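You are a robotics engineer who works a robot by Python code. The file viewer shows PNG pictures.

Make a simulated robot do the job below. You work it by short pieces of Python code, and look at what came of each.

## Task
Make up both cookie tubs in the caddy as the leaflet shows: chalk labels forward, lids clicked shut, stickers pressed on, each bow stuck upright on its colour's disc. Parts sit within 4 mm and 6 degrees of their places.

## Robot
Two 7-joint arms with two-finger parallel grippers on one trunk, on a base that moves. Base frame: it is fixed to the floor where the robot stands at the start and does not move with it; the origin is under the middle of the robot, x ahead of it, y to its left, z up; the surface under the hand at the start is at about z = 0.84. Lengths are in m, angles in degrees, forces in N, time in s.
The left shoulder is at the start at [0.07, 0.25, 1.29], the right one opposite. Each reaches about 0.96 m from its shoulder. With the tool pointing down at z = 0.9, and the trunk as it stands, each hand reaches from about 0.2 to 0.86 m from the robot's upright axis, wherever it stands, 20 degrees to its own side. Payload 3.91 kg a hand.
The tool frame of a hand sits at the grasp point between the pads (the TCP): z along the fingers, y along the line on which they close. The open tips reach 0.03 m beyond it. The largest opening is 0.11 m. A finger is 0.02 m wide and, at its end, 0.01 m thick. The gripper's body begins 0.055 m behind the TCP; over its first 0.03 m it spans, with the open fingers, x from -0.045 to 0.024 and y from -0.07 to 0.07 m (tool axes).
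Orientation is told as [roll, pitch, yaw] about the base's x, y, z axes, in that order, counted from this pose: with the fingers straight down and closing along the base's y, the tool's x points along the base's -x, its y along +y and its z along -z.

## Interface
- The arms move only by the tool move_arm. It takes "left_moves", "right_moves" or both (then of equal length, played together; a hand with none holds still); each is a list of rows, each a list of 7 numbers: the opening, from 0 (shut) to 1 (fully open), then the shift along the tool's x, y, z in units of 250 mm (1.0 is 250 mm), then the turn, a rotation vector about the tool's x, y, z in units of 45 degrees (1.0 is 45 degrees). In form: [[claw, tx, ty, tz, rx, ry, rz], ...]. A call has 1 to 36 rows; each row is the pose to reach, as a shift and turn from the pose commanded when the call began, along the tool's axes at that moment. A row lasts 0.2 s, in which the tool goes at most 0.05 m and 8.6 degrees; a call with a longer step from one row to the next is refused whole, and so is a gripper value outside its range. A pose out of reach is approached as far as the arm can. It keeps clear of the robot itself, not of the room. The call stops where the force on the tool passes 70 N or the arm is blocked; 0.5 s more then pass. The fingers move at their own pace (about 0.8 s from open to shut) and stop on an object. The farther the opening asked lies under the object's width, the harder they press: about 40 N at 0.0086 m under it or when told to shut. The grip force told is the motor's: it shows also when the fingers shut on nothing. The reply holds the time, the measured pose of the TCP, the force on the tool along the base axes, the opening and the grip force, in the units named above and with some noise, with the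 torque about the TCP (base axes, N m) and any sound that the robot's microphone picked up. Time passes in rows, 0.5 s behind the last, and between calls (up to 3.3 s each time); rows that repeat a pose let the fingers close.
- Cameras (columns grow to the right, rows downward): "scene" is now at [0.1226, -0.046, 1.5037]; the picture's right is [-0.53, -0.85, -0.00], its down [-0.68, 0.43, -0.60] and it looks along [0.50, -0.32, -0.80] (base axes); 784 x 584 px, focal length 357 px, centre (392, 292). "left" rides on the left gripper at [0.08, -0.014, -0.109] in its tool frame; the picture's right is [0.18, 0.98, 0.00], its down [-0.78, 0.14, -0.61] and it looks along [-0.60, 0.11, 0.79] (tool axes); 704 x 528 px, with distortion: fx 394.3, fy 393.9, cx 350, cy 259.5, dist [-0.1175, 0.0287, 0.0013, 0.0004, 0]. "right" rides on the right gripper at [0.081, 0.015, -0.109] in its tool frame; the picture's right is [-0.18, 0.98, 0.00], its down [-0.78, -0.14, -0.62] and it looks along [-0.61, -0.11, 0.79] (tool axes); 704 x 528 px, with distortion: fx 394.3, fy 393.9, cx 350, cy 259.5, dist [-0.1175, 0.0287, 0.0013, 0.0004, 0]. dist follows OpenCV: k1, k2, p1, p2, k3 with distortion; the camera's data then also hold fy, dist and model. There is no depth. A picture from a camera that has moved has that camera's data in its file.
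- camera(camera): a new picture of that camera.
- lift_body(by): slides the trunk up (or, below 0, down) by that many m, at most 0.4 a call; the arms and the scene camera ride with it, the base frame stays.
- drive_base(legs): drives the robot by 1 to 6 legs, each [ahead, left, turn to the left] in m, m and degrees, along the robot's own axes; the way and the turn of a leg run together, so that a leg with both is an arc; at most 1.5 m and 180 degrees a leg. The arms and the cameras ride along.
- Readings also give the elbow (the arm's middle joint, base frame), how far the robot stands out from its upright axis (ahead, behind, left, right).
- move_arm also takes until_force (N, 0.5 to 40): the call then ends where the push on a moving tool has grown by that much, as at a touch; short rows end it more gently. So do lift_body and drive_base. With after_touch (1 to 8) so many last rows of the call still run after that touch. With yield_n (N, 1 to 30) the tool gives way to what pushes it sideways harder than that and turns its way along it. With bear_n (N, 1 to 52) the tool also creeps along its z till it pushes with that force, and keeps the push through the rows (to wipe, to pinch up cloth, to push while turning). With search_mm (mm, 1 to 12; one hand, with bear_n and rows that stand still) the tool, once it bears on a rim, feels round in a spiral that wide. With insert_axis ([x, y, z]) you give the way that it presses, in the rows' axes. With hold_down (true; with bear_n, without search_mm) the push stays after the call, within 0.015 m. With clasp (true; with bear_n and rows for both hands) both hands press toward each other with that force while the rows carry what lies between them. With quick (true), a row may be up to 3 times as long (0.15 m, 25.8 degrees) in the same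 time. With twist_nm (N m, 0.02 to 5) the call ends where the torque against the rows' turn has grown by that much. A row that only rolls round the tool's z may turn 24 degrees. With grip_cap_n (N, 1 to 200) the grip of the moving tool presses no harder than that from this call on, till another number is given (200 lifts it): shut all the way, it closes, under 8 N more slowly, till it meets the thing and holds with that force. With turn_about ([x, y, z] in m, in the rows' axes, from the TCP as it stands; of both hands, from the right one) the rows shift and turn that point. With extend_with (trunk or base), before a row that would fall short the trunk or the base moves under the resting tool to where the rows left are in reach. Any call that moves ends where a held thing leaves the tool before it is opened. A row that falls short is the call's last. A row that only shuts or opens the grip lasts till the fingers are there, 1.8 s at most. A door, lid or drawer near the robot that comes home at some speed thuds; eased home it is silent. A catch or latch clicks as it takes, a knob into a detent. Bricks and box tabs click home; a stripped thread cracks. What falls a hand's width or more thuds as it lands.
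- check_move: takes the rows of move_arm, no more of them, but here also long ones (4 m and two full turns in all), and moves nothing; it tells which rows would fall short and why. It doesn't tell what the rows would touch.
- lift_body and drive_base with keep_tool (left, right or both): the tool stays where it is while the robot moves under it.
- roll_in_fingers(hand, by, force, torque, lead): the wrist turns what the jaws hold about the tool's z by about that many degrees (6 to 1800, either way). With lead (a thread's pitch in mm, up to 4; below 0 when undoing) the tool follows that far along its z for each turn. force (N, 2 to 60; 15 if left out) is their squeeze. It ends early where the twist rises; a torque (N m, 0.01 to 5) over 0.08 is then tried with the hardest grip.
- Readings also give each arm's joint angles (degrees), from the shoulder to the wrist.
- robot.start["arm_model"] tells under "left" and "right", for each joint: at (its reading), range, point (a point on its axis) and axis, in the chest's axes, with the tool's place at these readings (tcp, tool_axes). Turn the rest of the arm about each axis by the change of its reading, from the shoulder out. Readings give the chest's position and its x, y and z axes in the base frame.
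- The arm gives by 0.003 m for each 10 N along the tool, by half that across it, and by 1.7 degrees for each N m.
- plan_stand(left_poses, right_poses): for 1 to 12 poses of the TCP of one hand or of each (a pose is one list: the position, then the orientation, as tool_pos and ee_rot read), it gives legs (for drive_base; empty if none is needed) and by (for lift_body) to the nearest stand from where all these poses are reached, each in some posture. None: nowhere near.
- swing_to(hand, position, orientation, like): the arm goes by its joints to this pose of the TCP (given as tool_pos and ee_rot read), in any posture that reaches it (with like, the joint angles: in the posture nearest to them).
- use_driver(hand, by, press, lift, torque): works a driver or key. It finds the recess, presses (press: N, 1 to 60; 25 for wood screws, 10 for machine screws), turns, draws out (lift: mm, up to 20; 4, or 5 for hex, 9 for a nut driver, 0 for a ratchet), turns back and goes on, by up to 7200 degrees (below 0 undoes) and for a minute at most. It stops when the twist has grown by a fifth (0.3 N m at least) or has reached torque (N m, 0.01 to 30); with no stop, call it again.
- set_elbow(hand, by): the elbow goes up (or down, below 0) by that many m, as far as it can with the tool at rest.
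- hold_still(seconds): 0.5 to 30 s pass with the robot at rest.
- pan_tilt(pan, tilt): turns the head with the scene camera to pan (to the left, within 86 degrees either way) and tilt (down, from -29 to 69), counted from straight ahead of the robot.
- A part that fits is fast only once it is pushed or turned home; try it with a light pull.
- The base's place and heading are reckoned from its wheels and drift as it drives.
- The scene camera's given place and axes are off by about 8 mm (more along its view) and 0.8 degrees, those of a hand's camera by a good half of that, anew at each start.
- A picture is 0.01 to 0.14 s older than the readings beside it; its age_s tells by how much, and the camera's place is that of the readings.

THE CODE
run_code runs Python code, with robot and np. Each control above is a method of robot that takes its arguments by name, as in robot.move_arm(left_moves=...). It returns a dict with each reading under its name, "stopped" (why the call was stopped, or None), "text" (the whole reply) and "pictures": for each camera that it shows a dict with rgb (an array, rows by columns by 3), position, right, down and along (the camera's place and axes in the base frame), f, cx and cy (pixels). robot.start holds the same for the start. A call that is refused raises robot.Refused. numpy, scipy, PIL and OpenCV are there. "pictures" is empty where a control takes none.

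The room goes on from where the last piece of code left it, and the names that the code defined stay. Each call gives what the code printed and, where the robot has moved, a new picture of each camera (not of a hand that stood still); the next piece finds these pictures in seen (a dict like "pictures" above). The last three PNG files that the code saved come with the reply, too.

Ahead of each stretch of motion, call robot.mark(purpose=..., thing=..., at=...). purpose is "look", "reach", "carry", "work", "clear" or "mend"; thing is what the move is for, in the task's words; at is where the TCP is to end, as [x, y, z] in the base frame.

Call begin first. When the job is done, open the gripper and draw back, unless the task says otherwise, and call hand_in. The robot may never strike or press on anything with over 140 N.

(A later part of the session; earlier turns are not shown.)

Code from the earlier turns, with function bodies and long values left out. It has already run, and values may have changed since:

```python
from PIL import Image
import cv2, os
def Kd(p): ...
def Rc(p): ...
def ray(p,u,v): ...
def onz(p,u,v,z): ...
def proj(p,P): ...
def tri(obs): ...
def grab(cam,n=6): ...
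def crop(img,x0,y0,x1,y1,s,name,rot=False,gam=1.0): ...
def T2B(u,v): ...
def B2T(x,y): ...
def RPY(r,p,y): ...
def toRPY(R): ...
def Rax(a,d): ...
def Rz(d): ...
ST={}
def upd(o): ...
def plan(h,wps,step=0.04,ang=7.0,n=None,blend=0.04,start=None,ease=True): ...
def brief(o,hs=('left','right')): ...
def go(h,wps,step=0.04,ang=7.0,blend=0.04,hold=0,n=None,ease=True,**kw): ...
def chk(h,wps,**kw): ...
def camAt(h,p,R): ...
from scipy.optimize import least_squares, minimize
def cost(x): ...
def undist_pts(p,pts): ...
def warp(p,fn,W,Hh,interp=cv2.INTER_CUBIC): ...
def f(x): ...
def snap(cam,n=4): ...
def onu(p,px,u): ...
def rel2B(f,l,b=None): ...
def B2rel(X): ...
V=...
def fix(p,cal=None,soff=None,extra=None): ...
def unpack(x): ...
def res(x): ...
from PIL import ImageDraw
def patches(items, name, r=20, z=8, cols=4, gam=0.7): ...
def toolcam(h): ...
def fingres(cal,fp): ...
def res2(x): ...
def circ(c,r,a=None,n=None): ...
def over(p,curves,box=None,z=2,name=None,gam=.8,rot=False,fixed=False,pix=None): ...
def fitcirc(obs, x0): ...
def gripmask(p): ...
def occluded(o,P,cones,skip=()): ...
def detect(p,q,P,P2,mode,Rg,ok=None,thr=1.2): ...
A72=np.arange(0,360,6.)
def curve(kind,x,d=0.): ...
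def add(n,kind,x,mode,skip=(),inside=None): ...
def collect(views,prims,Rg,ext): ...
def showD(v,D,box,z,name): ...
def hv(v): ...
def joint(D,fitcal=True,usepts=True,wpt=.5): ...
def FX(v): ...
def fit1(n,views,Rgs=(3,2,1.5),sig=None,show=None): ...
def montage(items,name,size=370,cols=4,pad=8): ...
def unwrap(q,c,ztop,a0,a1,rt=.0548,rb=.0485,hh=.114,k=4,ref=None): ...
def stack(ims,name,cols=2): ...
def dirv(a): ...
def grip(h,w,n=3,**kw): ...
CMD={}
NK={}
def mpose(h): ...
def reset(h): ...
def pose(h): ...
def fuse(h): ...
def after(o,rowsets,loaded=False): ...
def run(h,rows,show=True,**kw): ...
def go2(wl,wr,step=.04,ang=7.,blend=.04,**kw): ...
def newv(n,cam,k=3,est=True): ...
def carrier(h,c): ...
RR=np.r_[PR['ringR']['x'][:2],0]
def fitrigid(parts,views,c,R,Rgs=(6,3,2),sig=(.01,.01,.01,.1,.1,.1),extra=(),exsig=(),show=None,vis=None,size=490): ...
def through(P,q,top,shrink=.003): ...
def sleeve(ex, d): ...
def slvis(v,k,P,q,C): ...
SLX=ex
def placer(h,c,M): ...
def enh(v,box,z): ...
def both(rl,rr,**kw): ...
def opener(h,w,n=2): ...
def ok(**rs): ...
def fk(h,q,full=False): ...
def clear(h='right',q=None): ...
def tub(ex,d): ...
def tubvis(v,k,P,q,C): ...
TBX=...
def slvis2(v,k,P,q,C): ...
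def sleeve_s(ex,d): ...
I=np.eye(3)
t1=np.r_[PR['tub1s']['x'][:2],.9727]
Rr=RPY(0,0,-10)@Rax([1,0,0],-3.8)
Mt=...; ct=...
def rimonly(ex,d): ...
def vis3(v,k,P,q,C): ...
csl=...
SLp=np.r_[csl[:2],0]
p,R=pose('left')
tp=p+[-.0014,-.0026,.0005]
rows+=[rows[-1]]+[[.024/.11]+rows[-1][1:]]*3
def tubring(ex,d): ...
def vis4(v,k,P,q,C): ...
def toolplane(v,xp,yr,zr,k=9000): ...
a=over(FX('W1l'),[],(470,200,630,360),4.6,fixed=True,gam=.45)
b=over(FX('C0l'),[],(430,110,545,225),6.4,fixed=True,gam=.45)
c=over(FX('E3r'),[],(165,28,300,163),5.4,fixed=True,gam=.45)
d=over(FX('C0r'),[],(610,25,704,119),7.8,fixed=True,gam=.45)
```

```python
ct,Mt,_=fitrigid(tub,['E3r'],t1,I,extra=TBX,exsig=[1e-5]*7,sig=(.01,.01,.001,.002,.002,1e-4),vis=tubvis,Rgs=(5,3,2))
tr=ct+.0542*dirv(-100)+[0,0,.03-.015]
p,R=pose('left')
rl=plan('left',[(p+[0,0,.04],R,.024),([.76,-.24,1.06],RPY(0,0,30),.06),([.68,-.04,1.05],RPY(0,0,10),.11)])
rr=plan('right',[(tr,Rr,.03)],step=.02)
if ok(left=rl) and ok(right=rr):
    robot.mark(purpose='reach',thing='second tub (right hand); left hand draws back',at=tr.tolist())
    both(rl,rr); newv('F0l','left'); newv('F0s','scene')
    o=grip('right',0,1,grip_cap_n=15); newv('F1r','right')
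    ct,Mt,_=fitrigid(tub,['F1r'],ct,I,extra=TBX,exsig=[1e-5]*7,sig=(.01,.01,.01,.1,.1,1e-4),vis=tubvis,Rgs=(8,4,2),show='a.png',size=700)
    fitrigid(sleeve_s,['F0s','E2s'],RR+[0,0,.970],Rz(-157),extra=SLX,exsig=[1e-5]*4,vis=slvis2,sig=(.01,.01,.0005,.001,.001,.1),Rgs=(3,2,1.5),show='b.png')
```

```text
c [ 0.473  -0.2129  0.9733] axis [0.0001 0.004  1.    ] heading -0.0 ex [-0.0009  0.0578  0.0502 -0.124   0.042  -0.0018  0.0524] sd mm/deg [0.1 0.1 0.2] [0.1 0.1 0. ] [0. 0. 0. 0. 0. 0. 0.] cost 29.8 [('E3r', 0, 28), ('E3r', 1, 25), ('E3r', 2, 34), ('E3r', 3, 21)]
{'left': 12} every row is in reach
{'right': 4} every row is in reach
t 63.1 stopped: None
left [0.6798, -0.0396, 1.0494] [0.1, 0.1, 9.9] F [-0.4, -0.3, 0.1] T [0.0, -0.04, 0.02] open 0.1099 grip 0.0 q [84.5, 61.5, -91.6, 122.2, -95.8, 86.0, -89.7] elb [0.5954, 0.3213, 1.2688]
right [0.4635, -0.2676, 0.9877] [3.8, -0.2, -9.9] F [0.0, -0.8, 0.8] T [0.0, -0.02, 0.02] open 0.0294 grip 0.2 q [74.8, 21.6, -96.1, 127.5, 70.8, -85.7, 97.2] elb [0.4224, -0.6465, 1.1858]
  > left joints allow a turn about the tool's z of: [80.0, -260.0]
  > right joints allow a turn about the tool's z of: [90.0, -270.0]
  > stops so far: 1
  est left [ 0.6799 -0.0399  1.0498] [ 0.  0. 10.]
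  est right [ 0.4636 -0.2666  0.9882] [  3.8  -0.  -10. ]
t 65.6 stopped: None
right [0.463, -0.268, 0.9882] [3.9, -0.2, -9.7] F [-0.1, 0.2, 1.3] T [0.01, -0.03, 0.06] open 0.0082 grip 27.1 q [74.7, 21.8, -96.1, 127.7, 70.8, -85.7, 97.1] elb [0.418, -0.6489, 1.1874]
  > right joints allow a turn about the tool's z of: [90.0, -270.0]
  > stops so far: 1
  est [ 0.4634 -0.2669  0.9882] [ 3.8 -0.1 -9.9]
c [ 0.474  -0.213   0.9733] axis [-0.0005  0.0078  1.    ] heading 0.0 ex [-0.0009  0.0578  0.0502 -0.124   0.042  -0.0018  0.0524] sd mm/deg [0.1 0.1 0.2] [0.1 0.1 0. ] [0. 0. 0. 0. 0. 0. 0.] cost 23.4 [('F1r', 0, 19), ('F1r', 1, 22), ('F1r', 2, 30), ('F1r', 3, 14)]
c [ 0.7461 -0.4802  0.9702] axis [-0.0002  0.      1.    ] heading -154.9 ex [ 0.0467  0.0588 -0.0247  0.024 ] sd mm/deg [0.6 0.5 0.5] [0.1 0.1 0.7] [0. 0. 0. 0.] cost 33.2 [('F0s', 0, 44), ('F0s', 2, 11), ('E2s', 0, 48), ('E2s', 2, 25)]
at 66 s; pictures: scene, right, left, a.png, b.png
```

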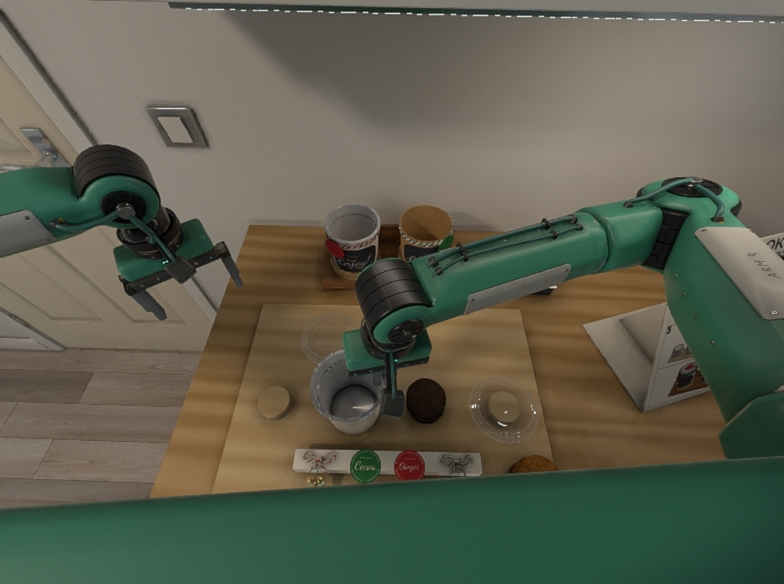

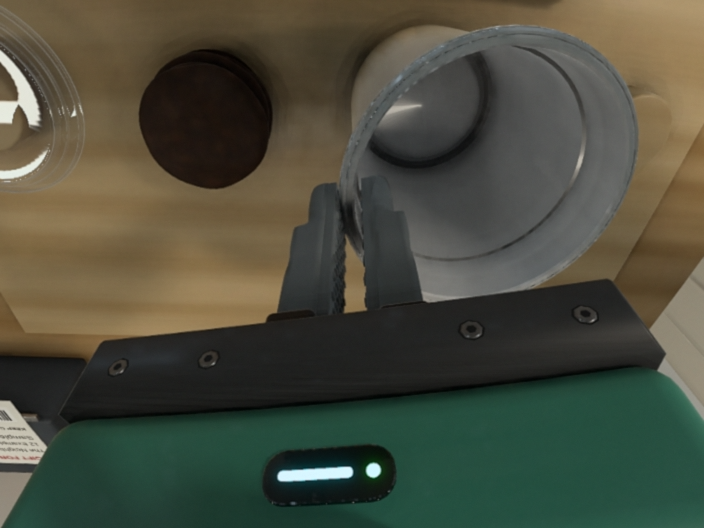

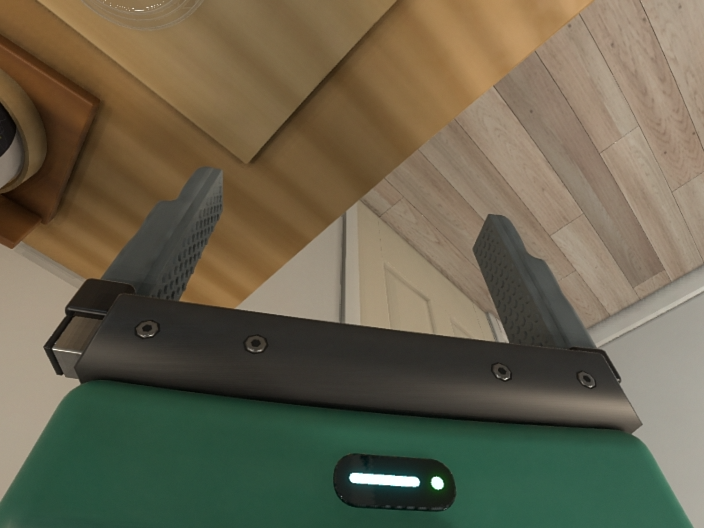

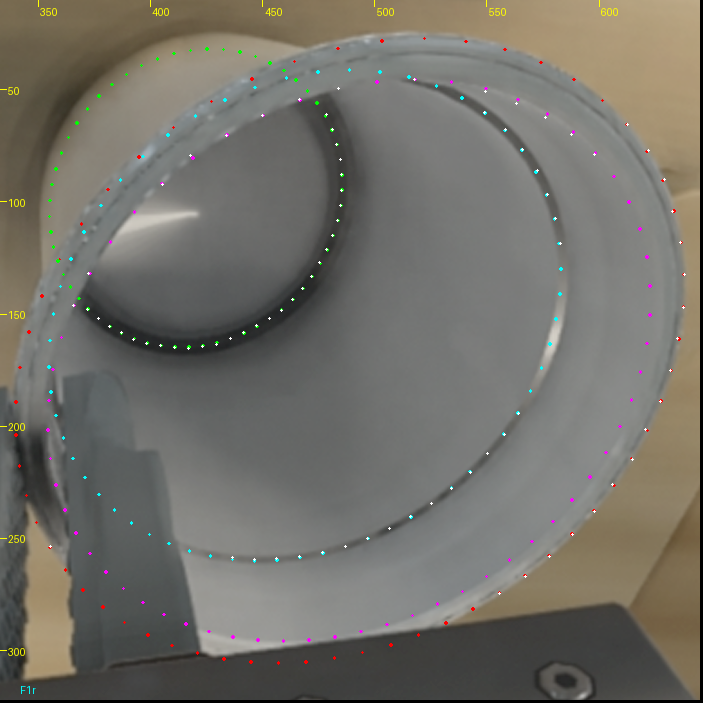

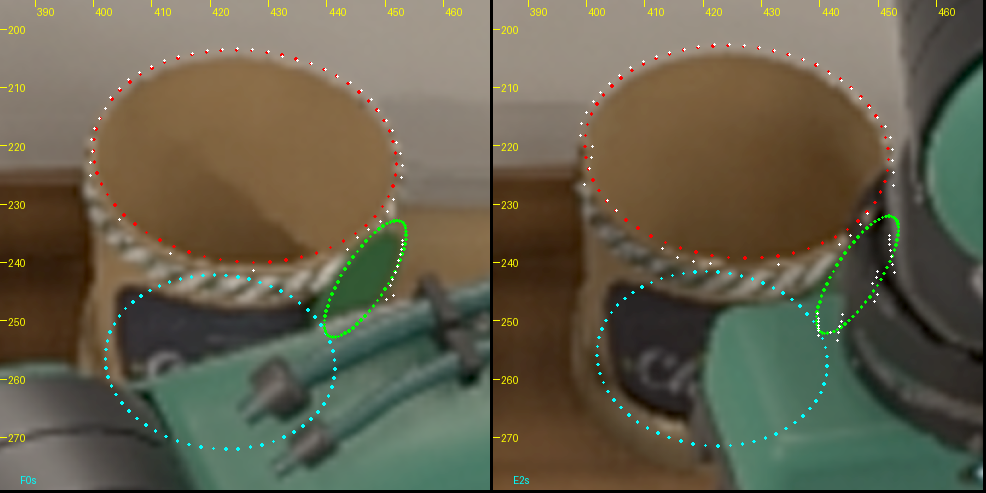

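```python
pl=placer('right',ct,I); SRp=np.array([.7418,-.4779,0])
w=[pl(ct+[.008,-.005,.045],I),pl([.645,-.385,1.112],I),pl(SRp+[0,0,1.112],I)]
if ok(right=plan('right',w)):
    robot.mark(purpose='carry',thing='second tub',at=pl(SRp+[0,0,.986],I)[0].tolist())
    o=go('right',w); print(clear()); newv('F2r','right')
    ct,Mt,_=fitrigid(tub,['F2r'],SRp+[0,0,1.112],I,extra=TBX,exsig=[1e-5]*7,sig=(.01,.01,.01,.1,.1,1e-4),vis=tubvis,Rgs=(8,4,2))
    over(V['F2r'],[circ(SRp+[0,0,.970],.0548),circ(RR+[0,0,.878],.0544),circ(ct-Mt[:,2]*.124,.0455)],(280,0,704,230),3.4,'b.png')
```

```text
{'right': 13} every row is in reach
t 68.6 stopped: None
right [0.7304, -0.5317, 1.1258] [3.8, 0.0, -9.9] F [1.5, -0.3, -0.2] T [-0.02, 0.0, 0.03] open 0.0082 grip 27.2 q [88.8, 31.0, -83.4, 78.7, 90.8, -93.1, 38.2] elb [0.3893, -0.7001, 1.2799]
  > right joints allow a turn about the tool's z of: [130.0, -210.0]
  > stops so far: 1
  est [ 0.731  -0.5318  1.1266] [ 3.8 -0.1 -9.9]
(np.float64(0.18), np.float64(0.067))
c [ 0.7415 -0.4782  1.1119] axis [0.0088 0.0034 1.    ] heading -0.0 ex [-0.0009  0.0578  0.0502 -0.124   0.042  -0.0018  0.0524] sd mm/deg [0.1 0.1 0.2] [0.1 0.1 0. ] [0. 0. 0. 0. 0. 0. 0.] cost 29.3 [('F2r', 0, 20), ('F2r', 1, 28), ('F2r', 2, 23), ('F2r', 3, 18)]
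at 69 s; pictures: scene, right, b.png
```

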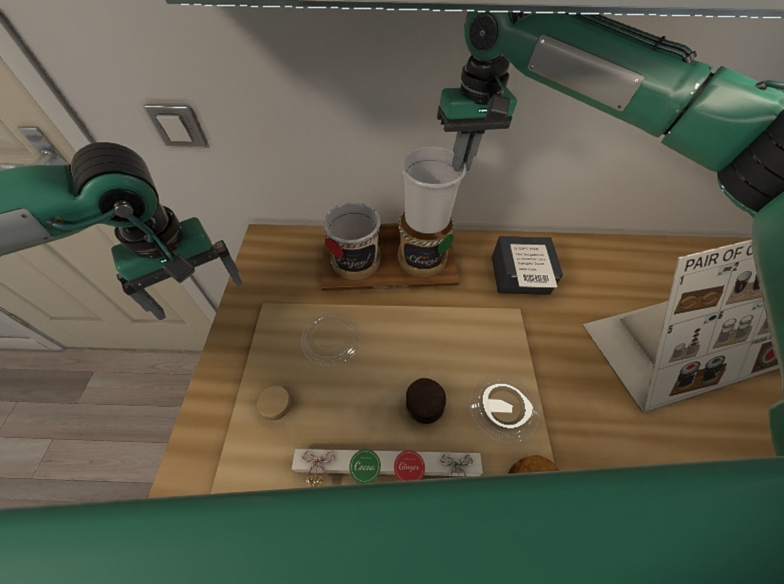

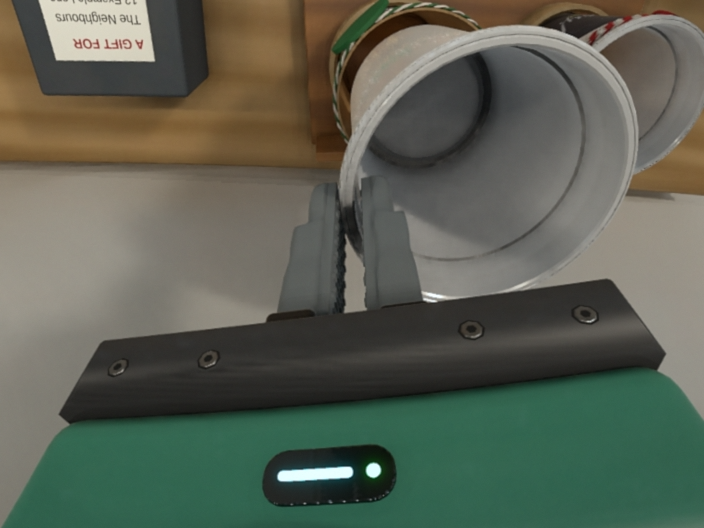

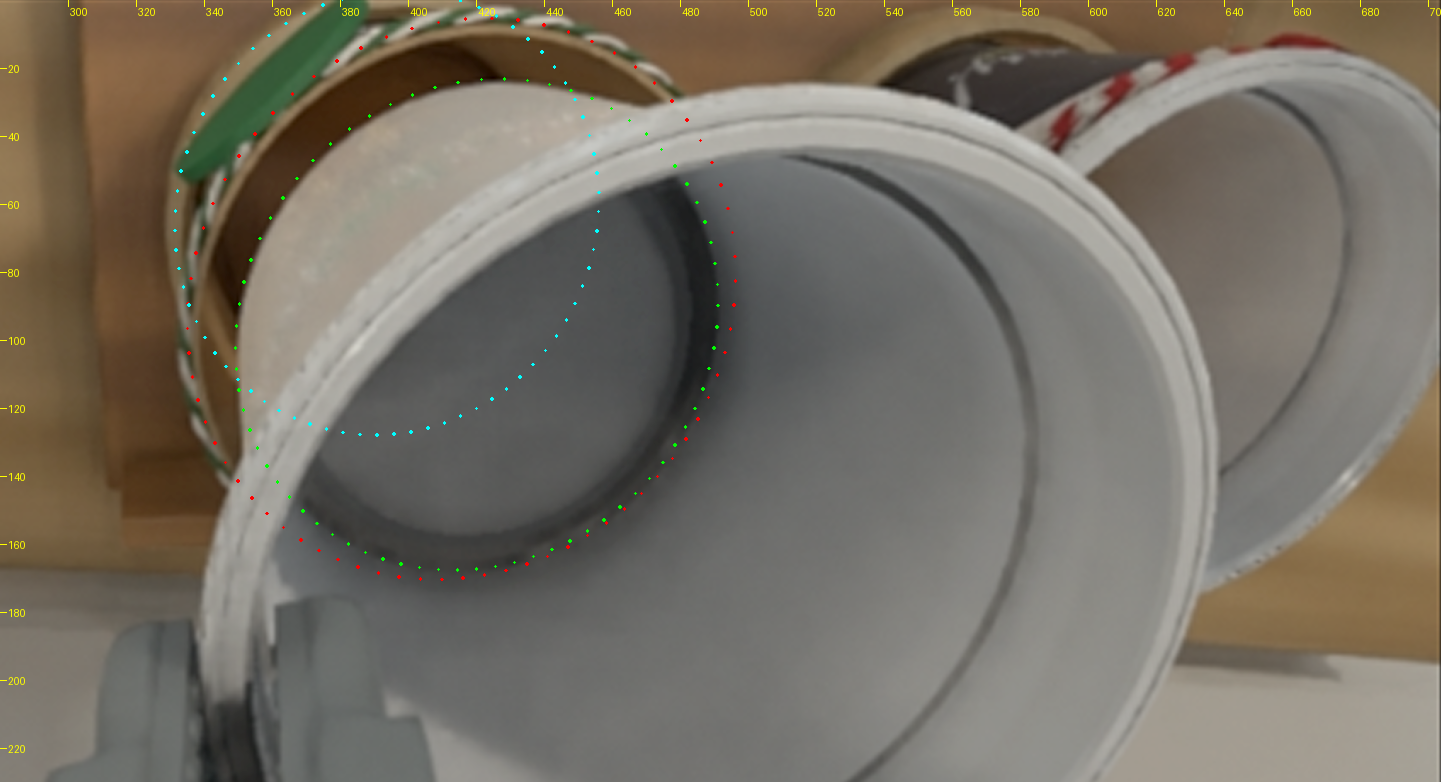

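```python
SRp=np.array([.7422,-.4777,0]); pl=placer('right',ct,Mt)
robot.mark(purpose='carry',thing='second tub',at=pl(SRp+[0,0,.985],I)[0].tolist())
o=go('right',[pl(SRp+[0,0,1.09],I),pl(SRp+[0,0,1.005],I)],step=.03,show=False)
o=go('right',[pl(SRp+[0,0,.980],I)],step=.006,until_force=3)
zt=CMD['right'][0][2]-.015; print('tub top',zt)
if zt<.99:
    o=grip('right',.024,3)
    newv('F3r','right')
    fitrigid(tubring,['F3r'],SRp+[0,0,.981],I,extra=[0,0,-.103],exsig=[.005,.005,.001],sig=(.01,.01,.01,.1,.1,1e-4),vis=vis4,Rgs=(10,5,3,2),show='a.png',size=800)
```

```text
(pose reset; off by [0.0004 0.0014 0.0084] 0.1 )
t 71.9 stopped: stopped in row 6 (right hand): the force on the tool changed by as much as was asked; the commanded pose now lies on the row's line, as far along as the tool got
right [0.7319, -0.53, 1.0028] [4.1, -0.6, -9.8] F [0.3, -0.3, 0.1] T [0.0, 0.03, -0.02] open 0.0082 grip 26.9 q [79.1, 30.4, -86.9, 77.1, 84.1, -82.4, 36.9] elb [0.3879, -0.6963, 1.2256]
  > right joints allow a turn about the tool's z of: [130.0, -200.0]
  > stops so far: 1
  > stopped in row 6 (right hand): the force on the tool changed by as much as was asked; the commanded pose now lies on the row's line, as far along as the tool got
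  est [ 0.7319 -0.53    1.0028] [ 4.1 -0.6 -9.8]
tub top 0.9877999999999999
t 72.9 stopped: None
right [0.7318, -0.5303, 1.0031] [4.1, -0.6, -9.8] F [0.1, -0.8, -0.4] T [0.0, 0.01, 0.0] open 0.0242 grip 0.2 q [79.1, 30.4, -86.9, 77.1, 84.1, -82.5, 36.8] elb [0.3879, -0.6963, 1.2256]
  > right joints allow a turn about the tool's z of: [130.0, -200.0]
  > stops so far: 1
  est [ 0.7319 -0.5302  1.003 ] [ 4.1 -0.6 -9.8]
c [ 0.7425 -0.4784  0.9828] axis [ 0.0158 -0.0067  0.9999] heading 0.0 ex [ 0.0004 -0.0004 -0.1027] sd mm/deg [0.1 0.1 0.1] [0.1 0.1 0. ] [0.2 0.2 0.9] cost 29.9 [('F3r', 0, 23), ('F3r', 1, 26), ('F3r', 2, 25), ('F3r', 3, 25), ('F3r', 4, 20)]
at 73 s; pictures: scene, right, a.png
```

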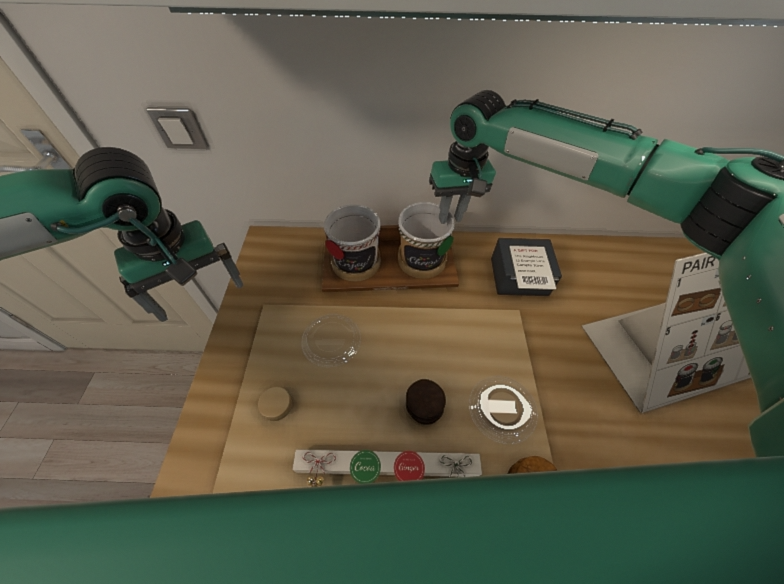

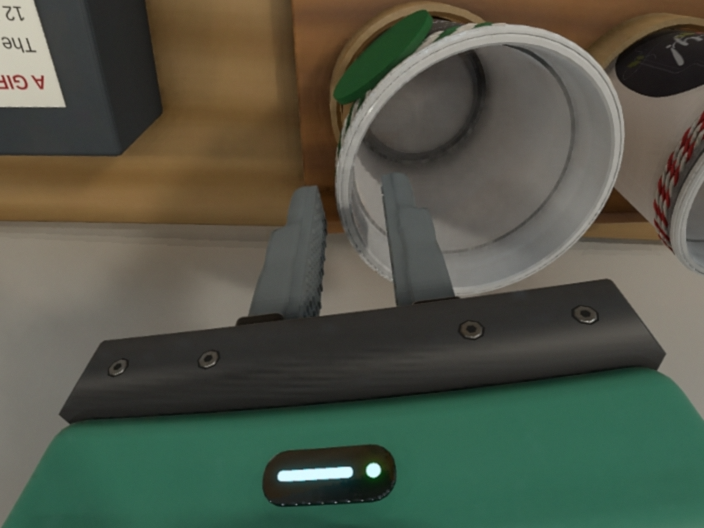

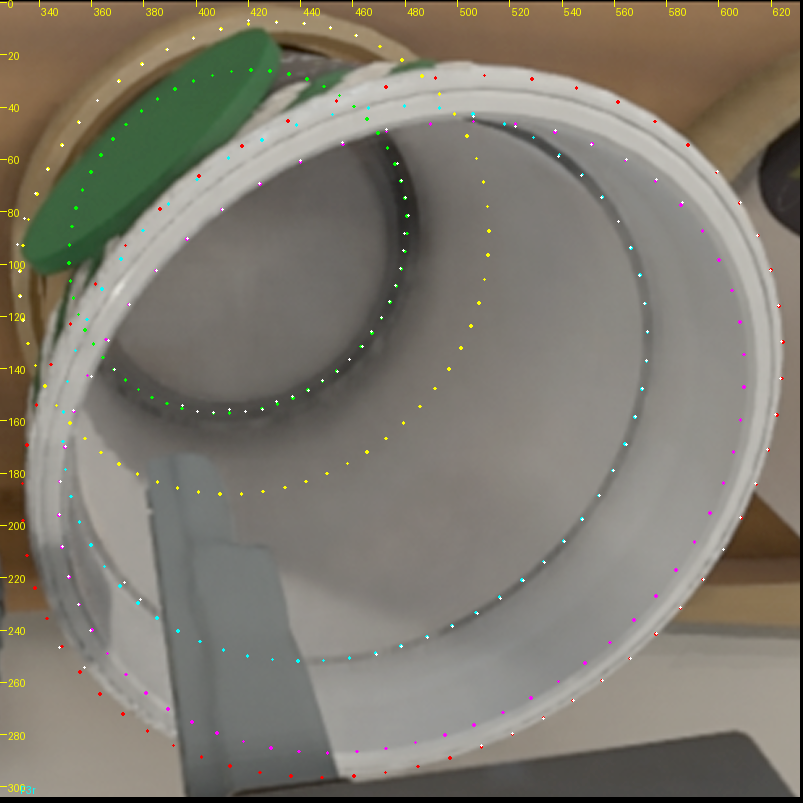

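```python
def darkmask(v,kind):
    a=V[v]['rgb'].astype(float)
    return a
def pile_fit(views,c0,score,n=5,z0=.848,r0=.033,t0=.011,show=None,fixr=False):
    # fit the outline of n stacked rounded discs to the silhouette
    x0=np.r_[np.tile(c0,n),r0,t0]; x=x0.copy(); Q={v:FX(v) for v in views}
    ang=np.arange(0,360,6.)
    def rings(x,d=0.):
        out=[]
        for i in range(n):
            for f,dr in((.2,-.0007),(.5,0),(.8,-.0015)): out.append(circ([x[2*i],x[2*i+1],z0+(i+f)*x[-1]],x[-2]+dr,ang+d))
        return np.array(out)
    for Rg in(8,5,3,2):
        D=[]; C=rings(x);C2=rings(x,.5)
        for v in views:
            uv=[proj(Q[v],c).astype(np.float32) for c in C]
            okm=np.ones((len(C),len(ang)),bool)
            for a in range(len(C)):
                for b in range(len(C)):
                    if a!=b: okm[a]&=np.array([cv2.pointPolygonTest(uv[b],(float(u),float(w)),True)<.1 for u,w in uv[a]])
            i,pts,nn=detect(V[v],Q[v],C.reshape(-1,3),C2.reshape(-1,3),score,Rg,okm.ravel(),thr=4)
            if len(i)>5: D.append((v,i,pts,nn))
        def f(x):
            C=rings(x).reshape(-1,3); xy=x[:2*n].reshape(n,2)
            r=[((xy-xy.mean(0))/.003).ravel(),[(x[-2]-r0)/(.0001 if fixr else .003),(x[-1]-t0)/.002]]
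            for v,i,pts,nn in D:
                q=Q[v]; sc=np.linalg.norm(C[0]-q['position'])/q['f']
                e=((proj(q,C[i])-pts)*nn).sum(1)*sc/np.hypot(.0008,.5*sc); r.append(np.sign(e)*np.sqrt(2*np.log1p(e*e/2))*.5)
            return np.concatenate(r)
        x=least_squares(f,x,x_scale=.001).x
    xy=x[:2*n].reshape(n,2); print('mean',xy.mean(0),'r',x[-2],'t',x[-1],'\n',((xy-xy.mean(0))*1000).round(1).tolist())
    if show: montage([(v,list(rings(x)[1::3]),p_) for v,_,p_,_ in D],show)
    return xy,x[-2],x[-1]
chx,chr_,cht=pile_fit(['W1l','C0l','E3r','F1r','C0r','A0r','B0r','B1l'],[.428,-.33],'down',show='a.png')
X,e=tri([(FX('A1r'),320,36),(FX('B0s'),601,444)]);print(X,e)
gx,gr,gt=pile_fit(['A1r','B0r','B0s','A0s','C0s'],X[:2],'edge',r0=chr_,t0=cht,show='b.png')
```

```text
mean [ 0.4286 -0.3331] r 0.03411438366246062 t 0.00990812830989793 
 [[-1.0, -2.3], [0.5, 1.1], [-1.0, 0.4], [0.8, -1.1], [0.7, 1.9]]
[ 0.249  -0.4336  0.8863] [array([0.9, 2.4]), array([1. , 1.4])]
mean [ 0.2484 -0.4346] r 0.034436163706513284 t 0.009675960691925115 
 [[0.1, 2.5], [0.4, -0.1], [0.6, 0.1], [-0.0, -1.1], [-1.2, -1.4]]
at 73 s; pictures: a.png, b.png
```

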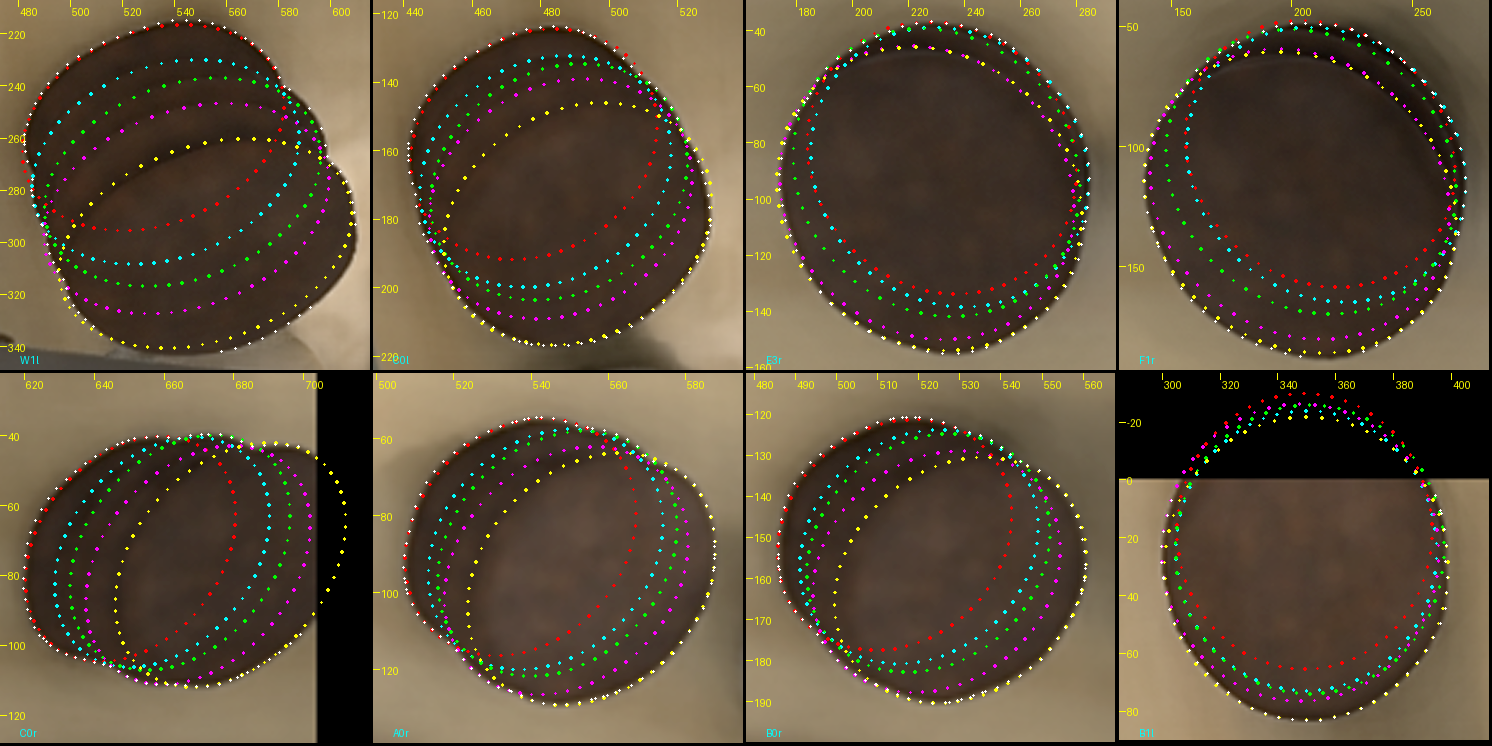

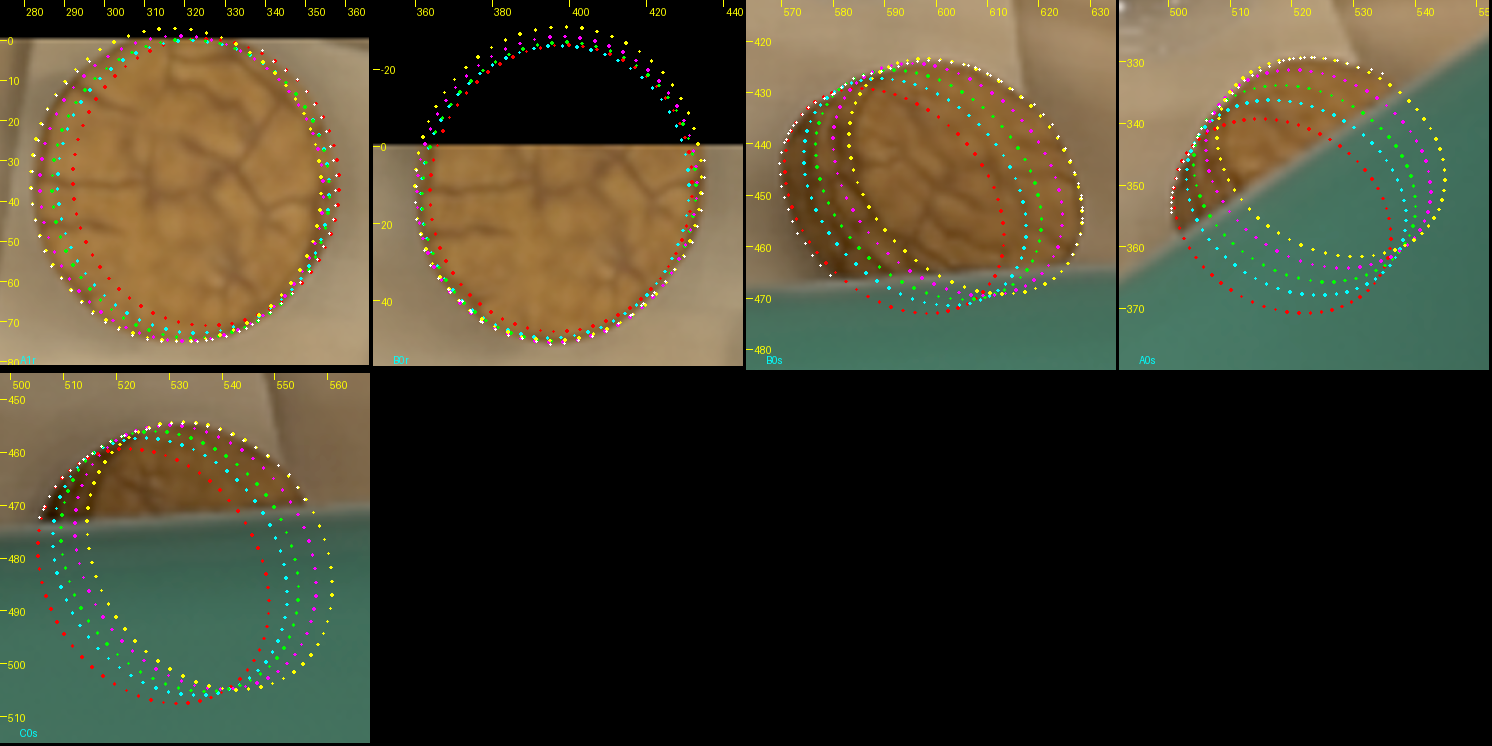

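```python
def lift(by,**kw):
    z0=ST['trunk travel left (down, up)'][1]; o=upd(robot.lift_body(by=by,**kw)); 
    for h in('left','right'):
        if kw.get('keep_tool') not in(h,'both'): CMD[h]=(CMD[h][0]+[0,0,by],CMD[h][1])
        NK[h]=1; fuse(h)
    brief(o); print(ST['chest position']); return o
gc=np.r_[gx.mean(0),0]; Rg_=RPY(0,0,0)
robot.mark(purpose='reach',thing='ginger cookies',at=(gc+[0,0,.88]).tolist())
lift(.08); print(clear(),clear('left'))
w=[([.45,-.48,1.02],RPY(0,0,-4),.06),(gc+[.02,0,.975],Rg_,.088),(gc+[0,0,.945],Rg_,.088)]
if ok(right=plan('right',w+[(gc+[0,0,.88],Rg_)])):
    o=go('right',w); print(clear()); newv('G0r','right')
    gx,gr,gt=pile_fit(['G0r','A1r','B0r','B0s'],gc[:2],'edge',r0=chr_,t0=cht,show='b.png')
```

```text
t 74.4 stopped: None
left [0.6808, -0.0398, 1.1285] [0.1, 0.2, 9.9] F [-0.1, -0.4, -0.3] T [0.02, 0.03, 0.01] open 0.1099 grip 0.0 q [84.7, 61.6, -92.1, 122.3, -95.8, 85.7, -89.7] elb [0.593, 0.3197, 1.3512]
right [0.7313, -0.5306, 1.0812] [4.1, -0.5, -9.8] F [-0.3, -0.9, -0.3] T [0.01, 0.0, 0.02] open 0.0242 grip 0.0 q [79.4, 30.4, -87.3, 77.1, 84.4, -82.3, 36.9] elb [0.3855, -0.6936, 1.3063]
  > stops so far: 1
[0.1413, -0.1469, 1.3713]
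(np.float64(0.203), np.float64(0.081)) (np.float64(0.76), np.float64(0.078))
{'right': 17} right hand would fall short: row 13, 14 (row 13: joint 4 at its end (1 is at the shoulder); short by 0.032 m and 1.0 degrees; another posture of the arm reaches the last pose; with extend_with the robot looks for a place from which the rows are in reach)
at 74 s; pictures: scene, right, left
```

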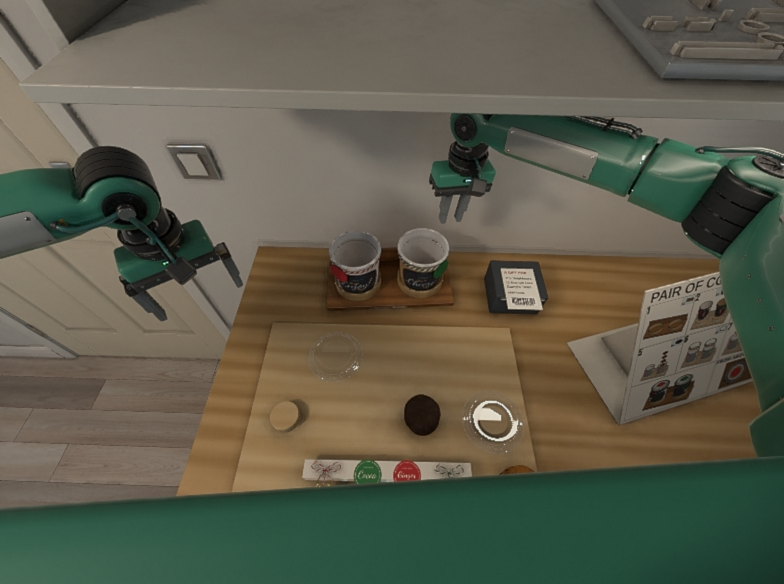

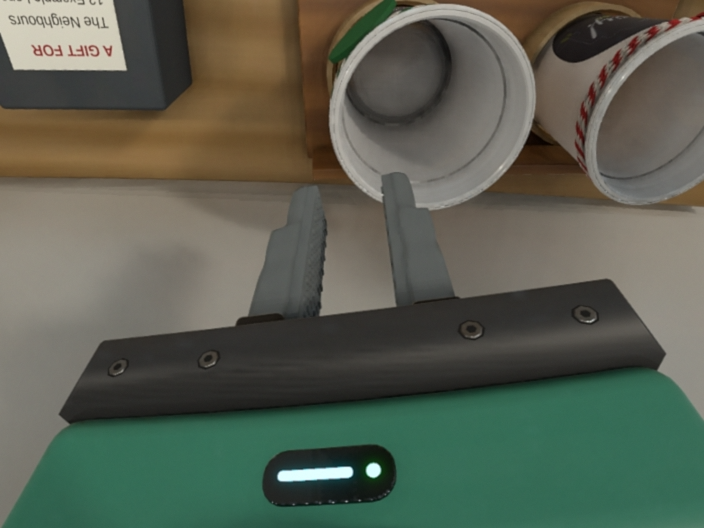

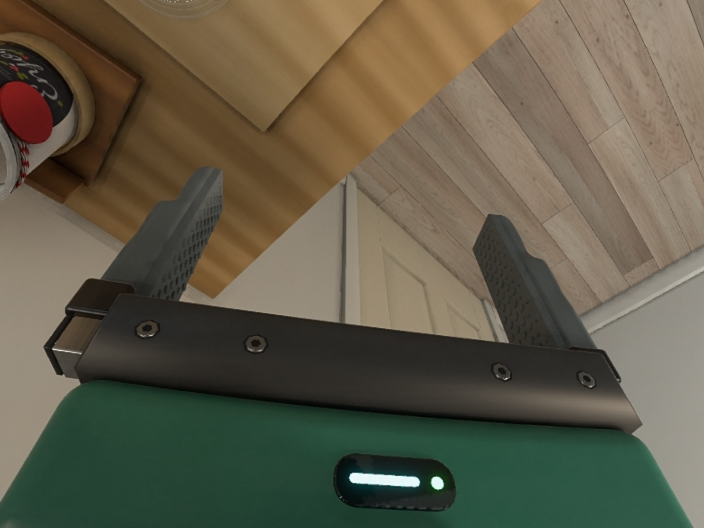

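```python
newv('F4r','right'); newv('F4l','left'); newv('F4s','scene')
tR,_,_=fitrigid(tub,['F4r'],[.7425,-.478,.982],I,extra=TBX,exsig=[1e-5]*7,sig=(.01,.01,.01,.1,.1,1e-4),vis=tubvis,Rgs=(6,3,2))
tL,_,_=fitrigid(tub,['F4r'],[.7955,-.331,.982],I,extra=TBX,exsig=[1e-5]*7,sig=(.01,.01,.002,.1,.1,1e-4),vis=tubvis,Rgs=(6,3,2),show='a.png')
w=[([.45,-.48,1.0],RPY(0,0,-4),.06),([.305,-.45,.96],Rg_,.088),(gc+[0,0,.932],Rg_,.088)]
if ok(right=plan('right',w+[(gc+[0,0,.88],Rg_)])):
    o=go('right',w); print(clear()); newv('G0r','right')
    gx,gr,gt=pile_fit(['G0r','A1r','B0r','B0s'],gc[:2],'edge',r0=chr_,t0=cht,show='b.png')
```

```text
c [ 0.7418 -0.4778  0.9827] axis [ 0.0097 -0.005   0.9999] heading 0.0 ex [-0.0009  0.0578  0.0502 -0.124   0.042  -0.0018  0.0524] sd mm/deg [0.1 0.1 0.3] [0.1 0.1 0. ] [0. 0. 0. 0. 0. 0. 0.] cost 24.0 [('F4r', 0, 28), ('F4r', 1, 33), ('F4r', 2, 34), ('F4r', 3, 22)]
c [ 0.7932 -0.3319  0.9829] axis [ 0.004 -0.001  1.   ] heading 0.0 ex [-0.0009  0.0578  0.0502 -0.124   0.042  -0.0018  0.0524] sd mm/deg [0.5 0.5 0.7] [0.2 0.2 0. ] [0. 0. 0. 0. 0. 0. 0.] cost 6.1 [('F4r', 0, 14), ('F4r', 1, 16), ('F4r', 3, 23)]
{'right': 16} every row is in reach
t 78.3 stopped: None
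right [0.2482, -0.4335, 0.9336] [0.1, 0.1, -0.2] F [0.0, 0.9, -0.2] T [0.01, -0.01, -0.01] open 0.0879 grip 0.1 q [47.6, 61.0, -112.2, 143.4, 28.2, -76.7, 75.7] elb [0.1469, -0.7757, 1.2272]
  > right joints allow a turn about the tool's z of: [110.0, -270.0]
  > stops so far: 1
  est [ 0.2483 -0.4342  0.9325] [ 0.   0.  -0.1]
(np.float64(0.249), np.float64(0.272))
mean [ 0.2478 -0.4339] r 0.033965638562070785 t 0.009923924769432239 
 [[1.1, 2.1], [-1.6, -1.0], [1.1, 0.7], [-0.6, 0.7], [0.0, -2.5]]
at 78 s; pictures: scene, right, a.png, b.png
```

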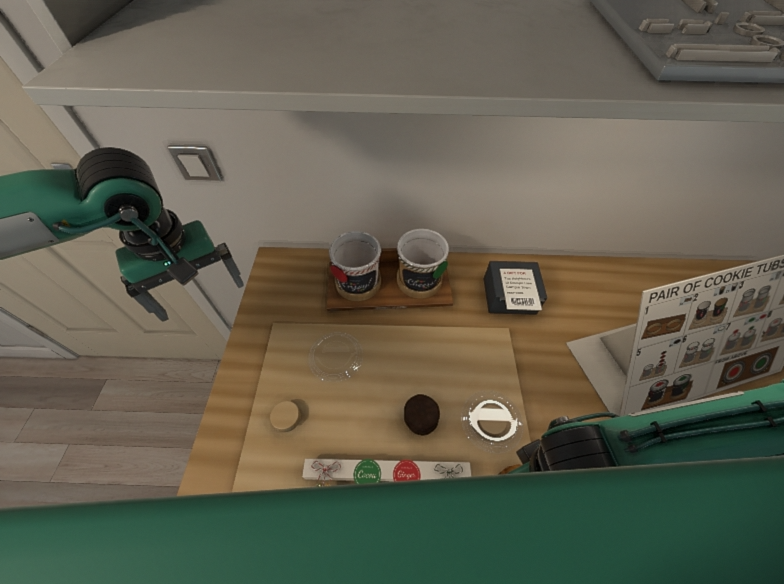

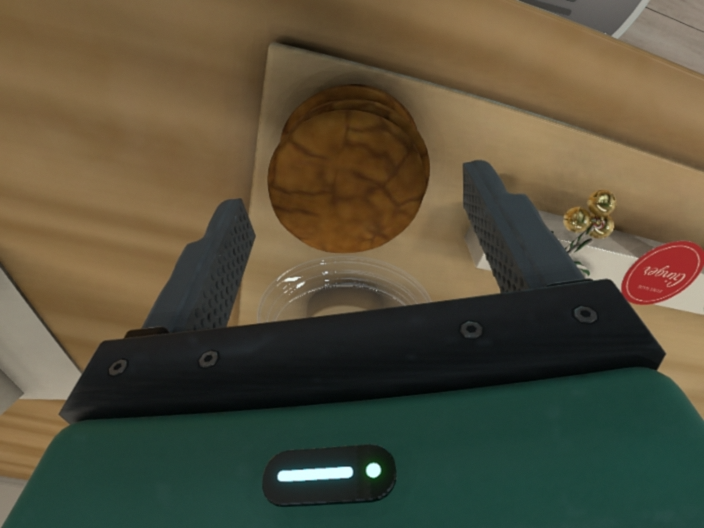

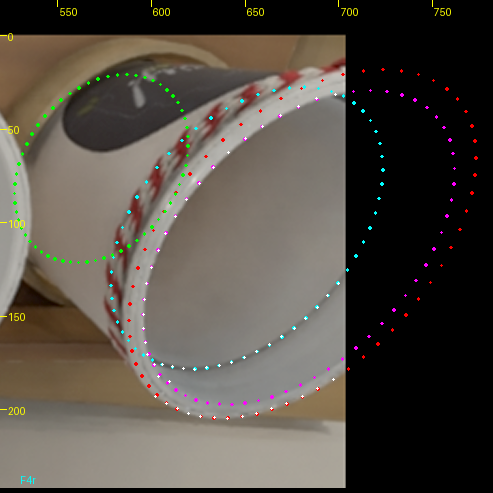

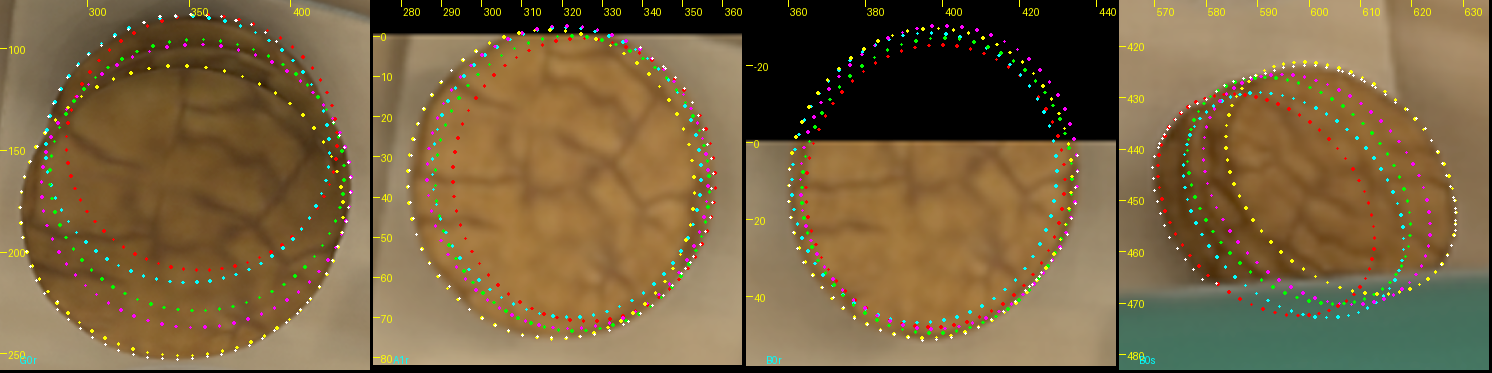

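```python
gc=np.r_[gx.mean(0),0]
robot.mark(purpose='reach',thing='ginger cookies',at=(gc+[0,0,.8805]).tolist())
o=go('right',[(gc+[0,0,.8805],Rg_,.084)],step=.02)
if abs(o['right_force'][2])<3:
    o=grip('right',0,1,grip_cap_n=12); newv('G1r','right')
    over(V['G1r'],[circ(gc+[0,0,z],.034) for z in(.853,.893)],(200,80,520,340),4,'a.png')
```

```text
t 79.6 stopped: None
right [0.2497, -0.4342, 0.8824] [0.0, 0.2, -0.2] F [-0.7, 0.4, 0.4] T [0.01, -0.02, -0.04] open 0.085 grip 0.0 q [44.4, 58.1, -113.7, 135.6, 24.9, -71.6, 75.8] elb [0.1544, -0.7655, 1.2057]
  > right joints allow a turn about the tool's z of: [200.0, -270.0]
  > stops so far: 1
  est [ 0.2483 -0.434   0.881 ] [ 0.  0. -0.]
t 81.2 stopped: None
right [0.2492, -0.4337, 0.8823] [0.0, 0.2, -0.2] F [1.4, 0.7, 1.6] T [0.07, 0.02, -0.01] open 0.0678 grip 10.5 q [44.3, 58.2, -113.6, 135.7, 24.7, -71.6, 75.9] elb [0.15, -0.7665, 1.2051]
  > right joints allow a turn about the tool's z of: [200.0, -270.0]
  > stops so far: 1
  est [ 0.2485 -0.4339  0.8813] [ 0.   0.1 -0.1]
at 81 s; pictures: scene, right, a.png
```

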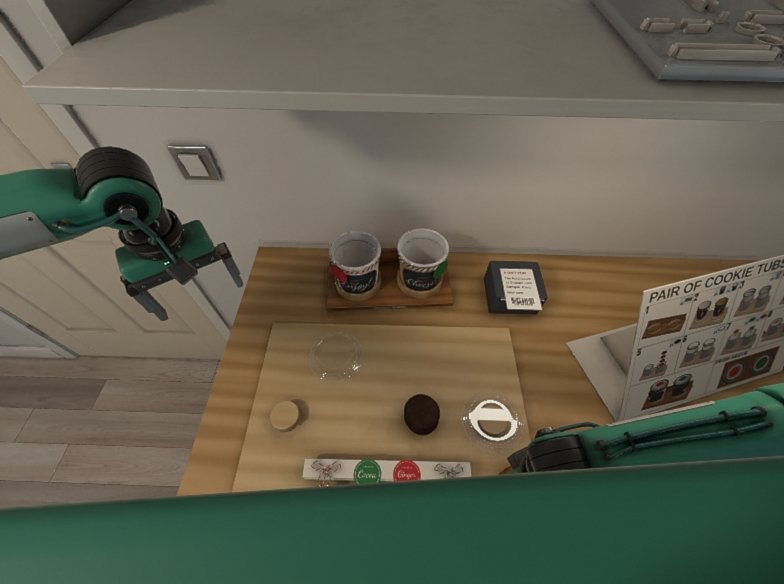

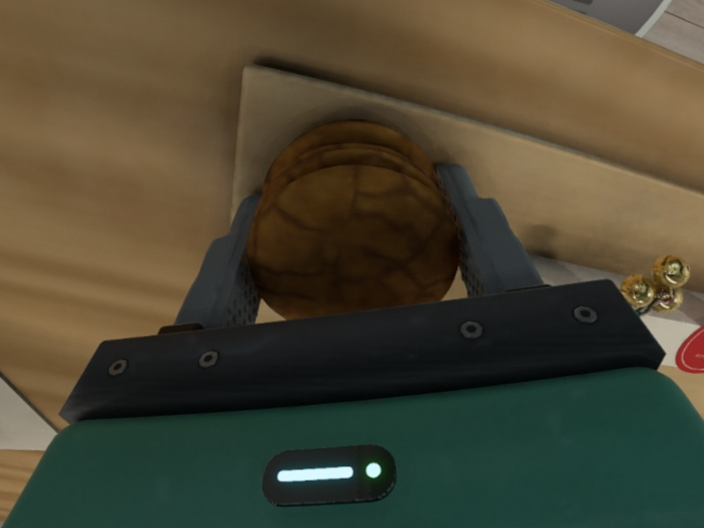

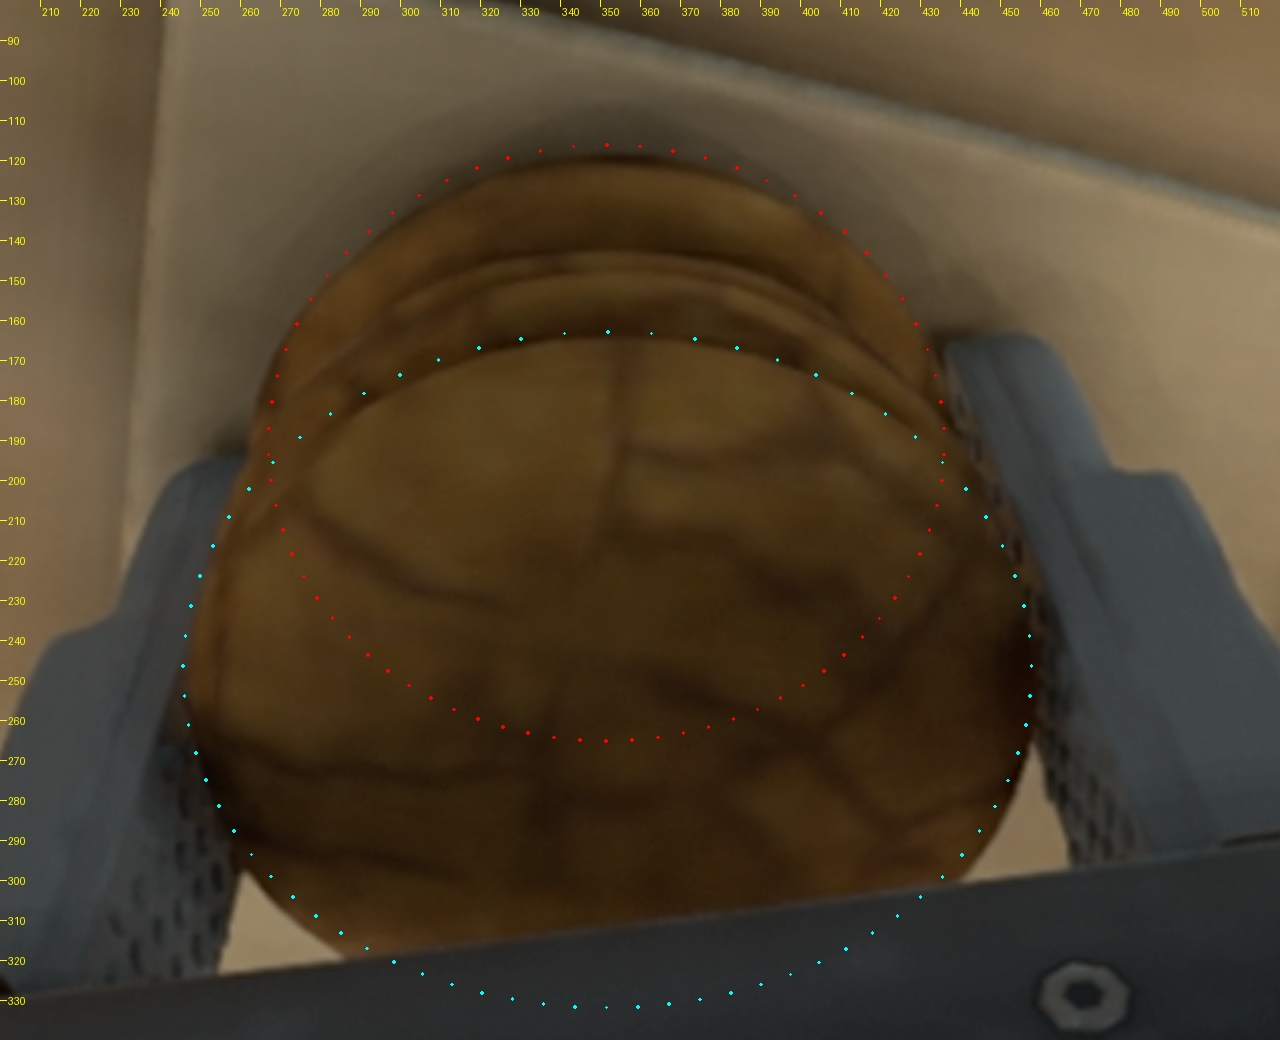

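```python
TLp=np.array([.7942,-.3315,0])
robot.mark(purpose='carry',thing='ginger cookies',at=(TLp+[0,0,.96]).tolist())
w=[(gc+[.002,0,.932],Rg_),([.305,-.425,.96],Rg_)]
if ok(right=plan('right',w,step=.03,blend=.02)):
    o=go('right',w,step=.03,blend=.02); newv('G2r','right')
    a=over(FX('G1r'),[],(220,100,490,330),2.7,fixed=True,gam=.6); b=over(FX('G2r'),[],(220,100,490,330),2.7,fixed=True,gam=.6); stack([a,b],'a.png')
```

```text
{'right': 6} every row is in reach
t 83.0 stopped: None
right [0.3064, -0.4249, 0.9599] [0.0, 0.0, 0.1] F [0.6, 0.3, -0.4] T [-0.03, 0.0, 0.04] open 0.0678 grip 10.6 q [54.1, 56.0, -106.5, 142.3, 40.1, -80.5, 74.4] elb [0.1953, -0.7694, 1.228]
  > right joints allow a turn about the tool's z of: [180.0, -270.0]
  > stops so far: 1
  est [ 0.3053 -0.425   0.96  ] [0. 0. 0.]
at 83 s; pictures: scene, right, a.png
```

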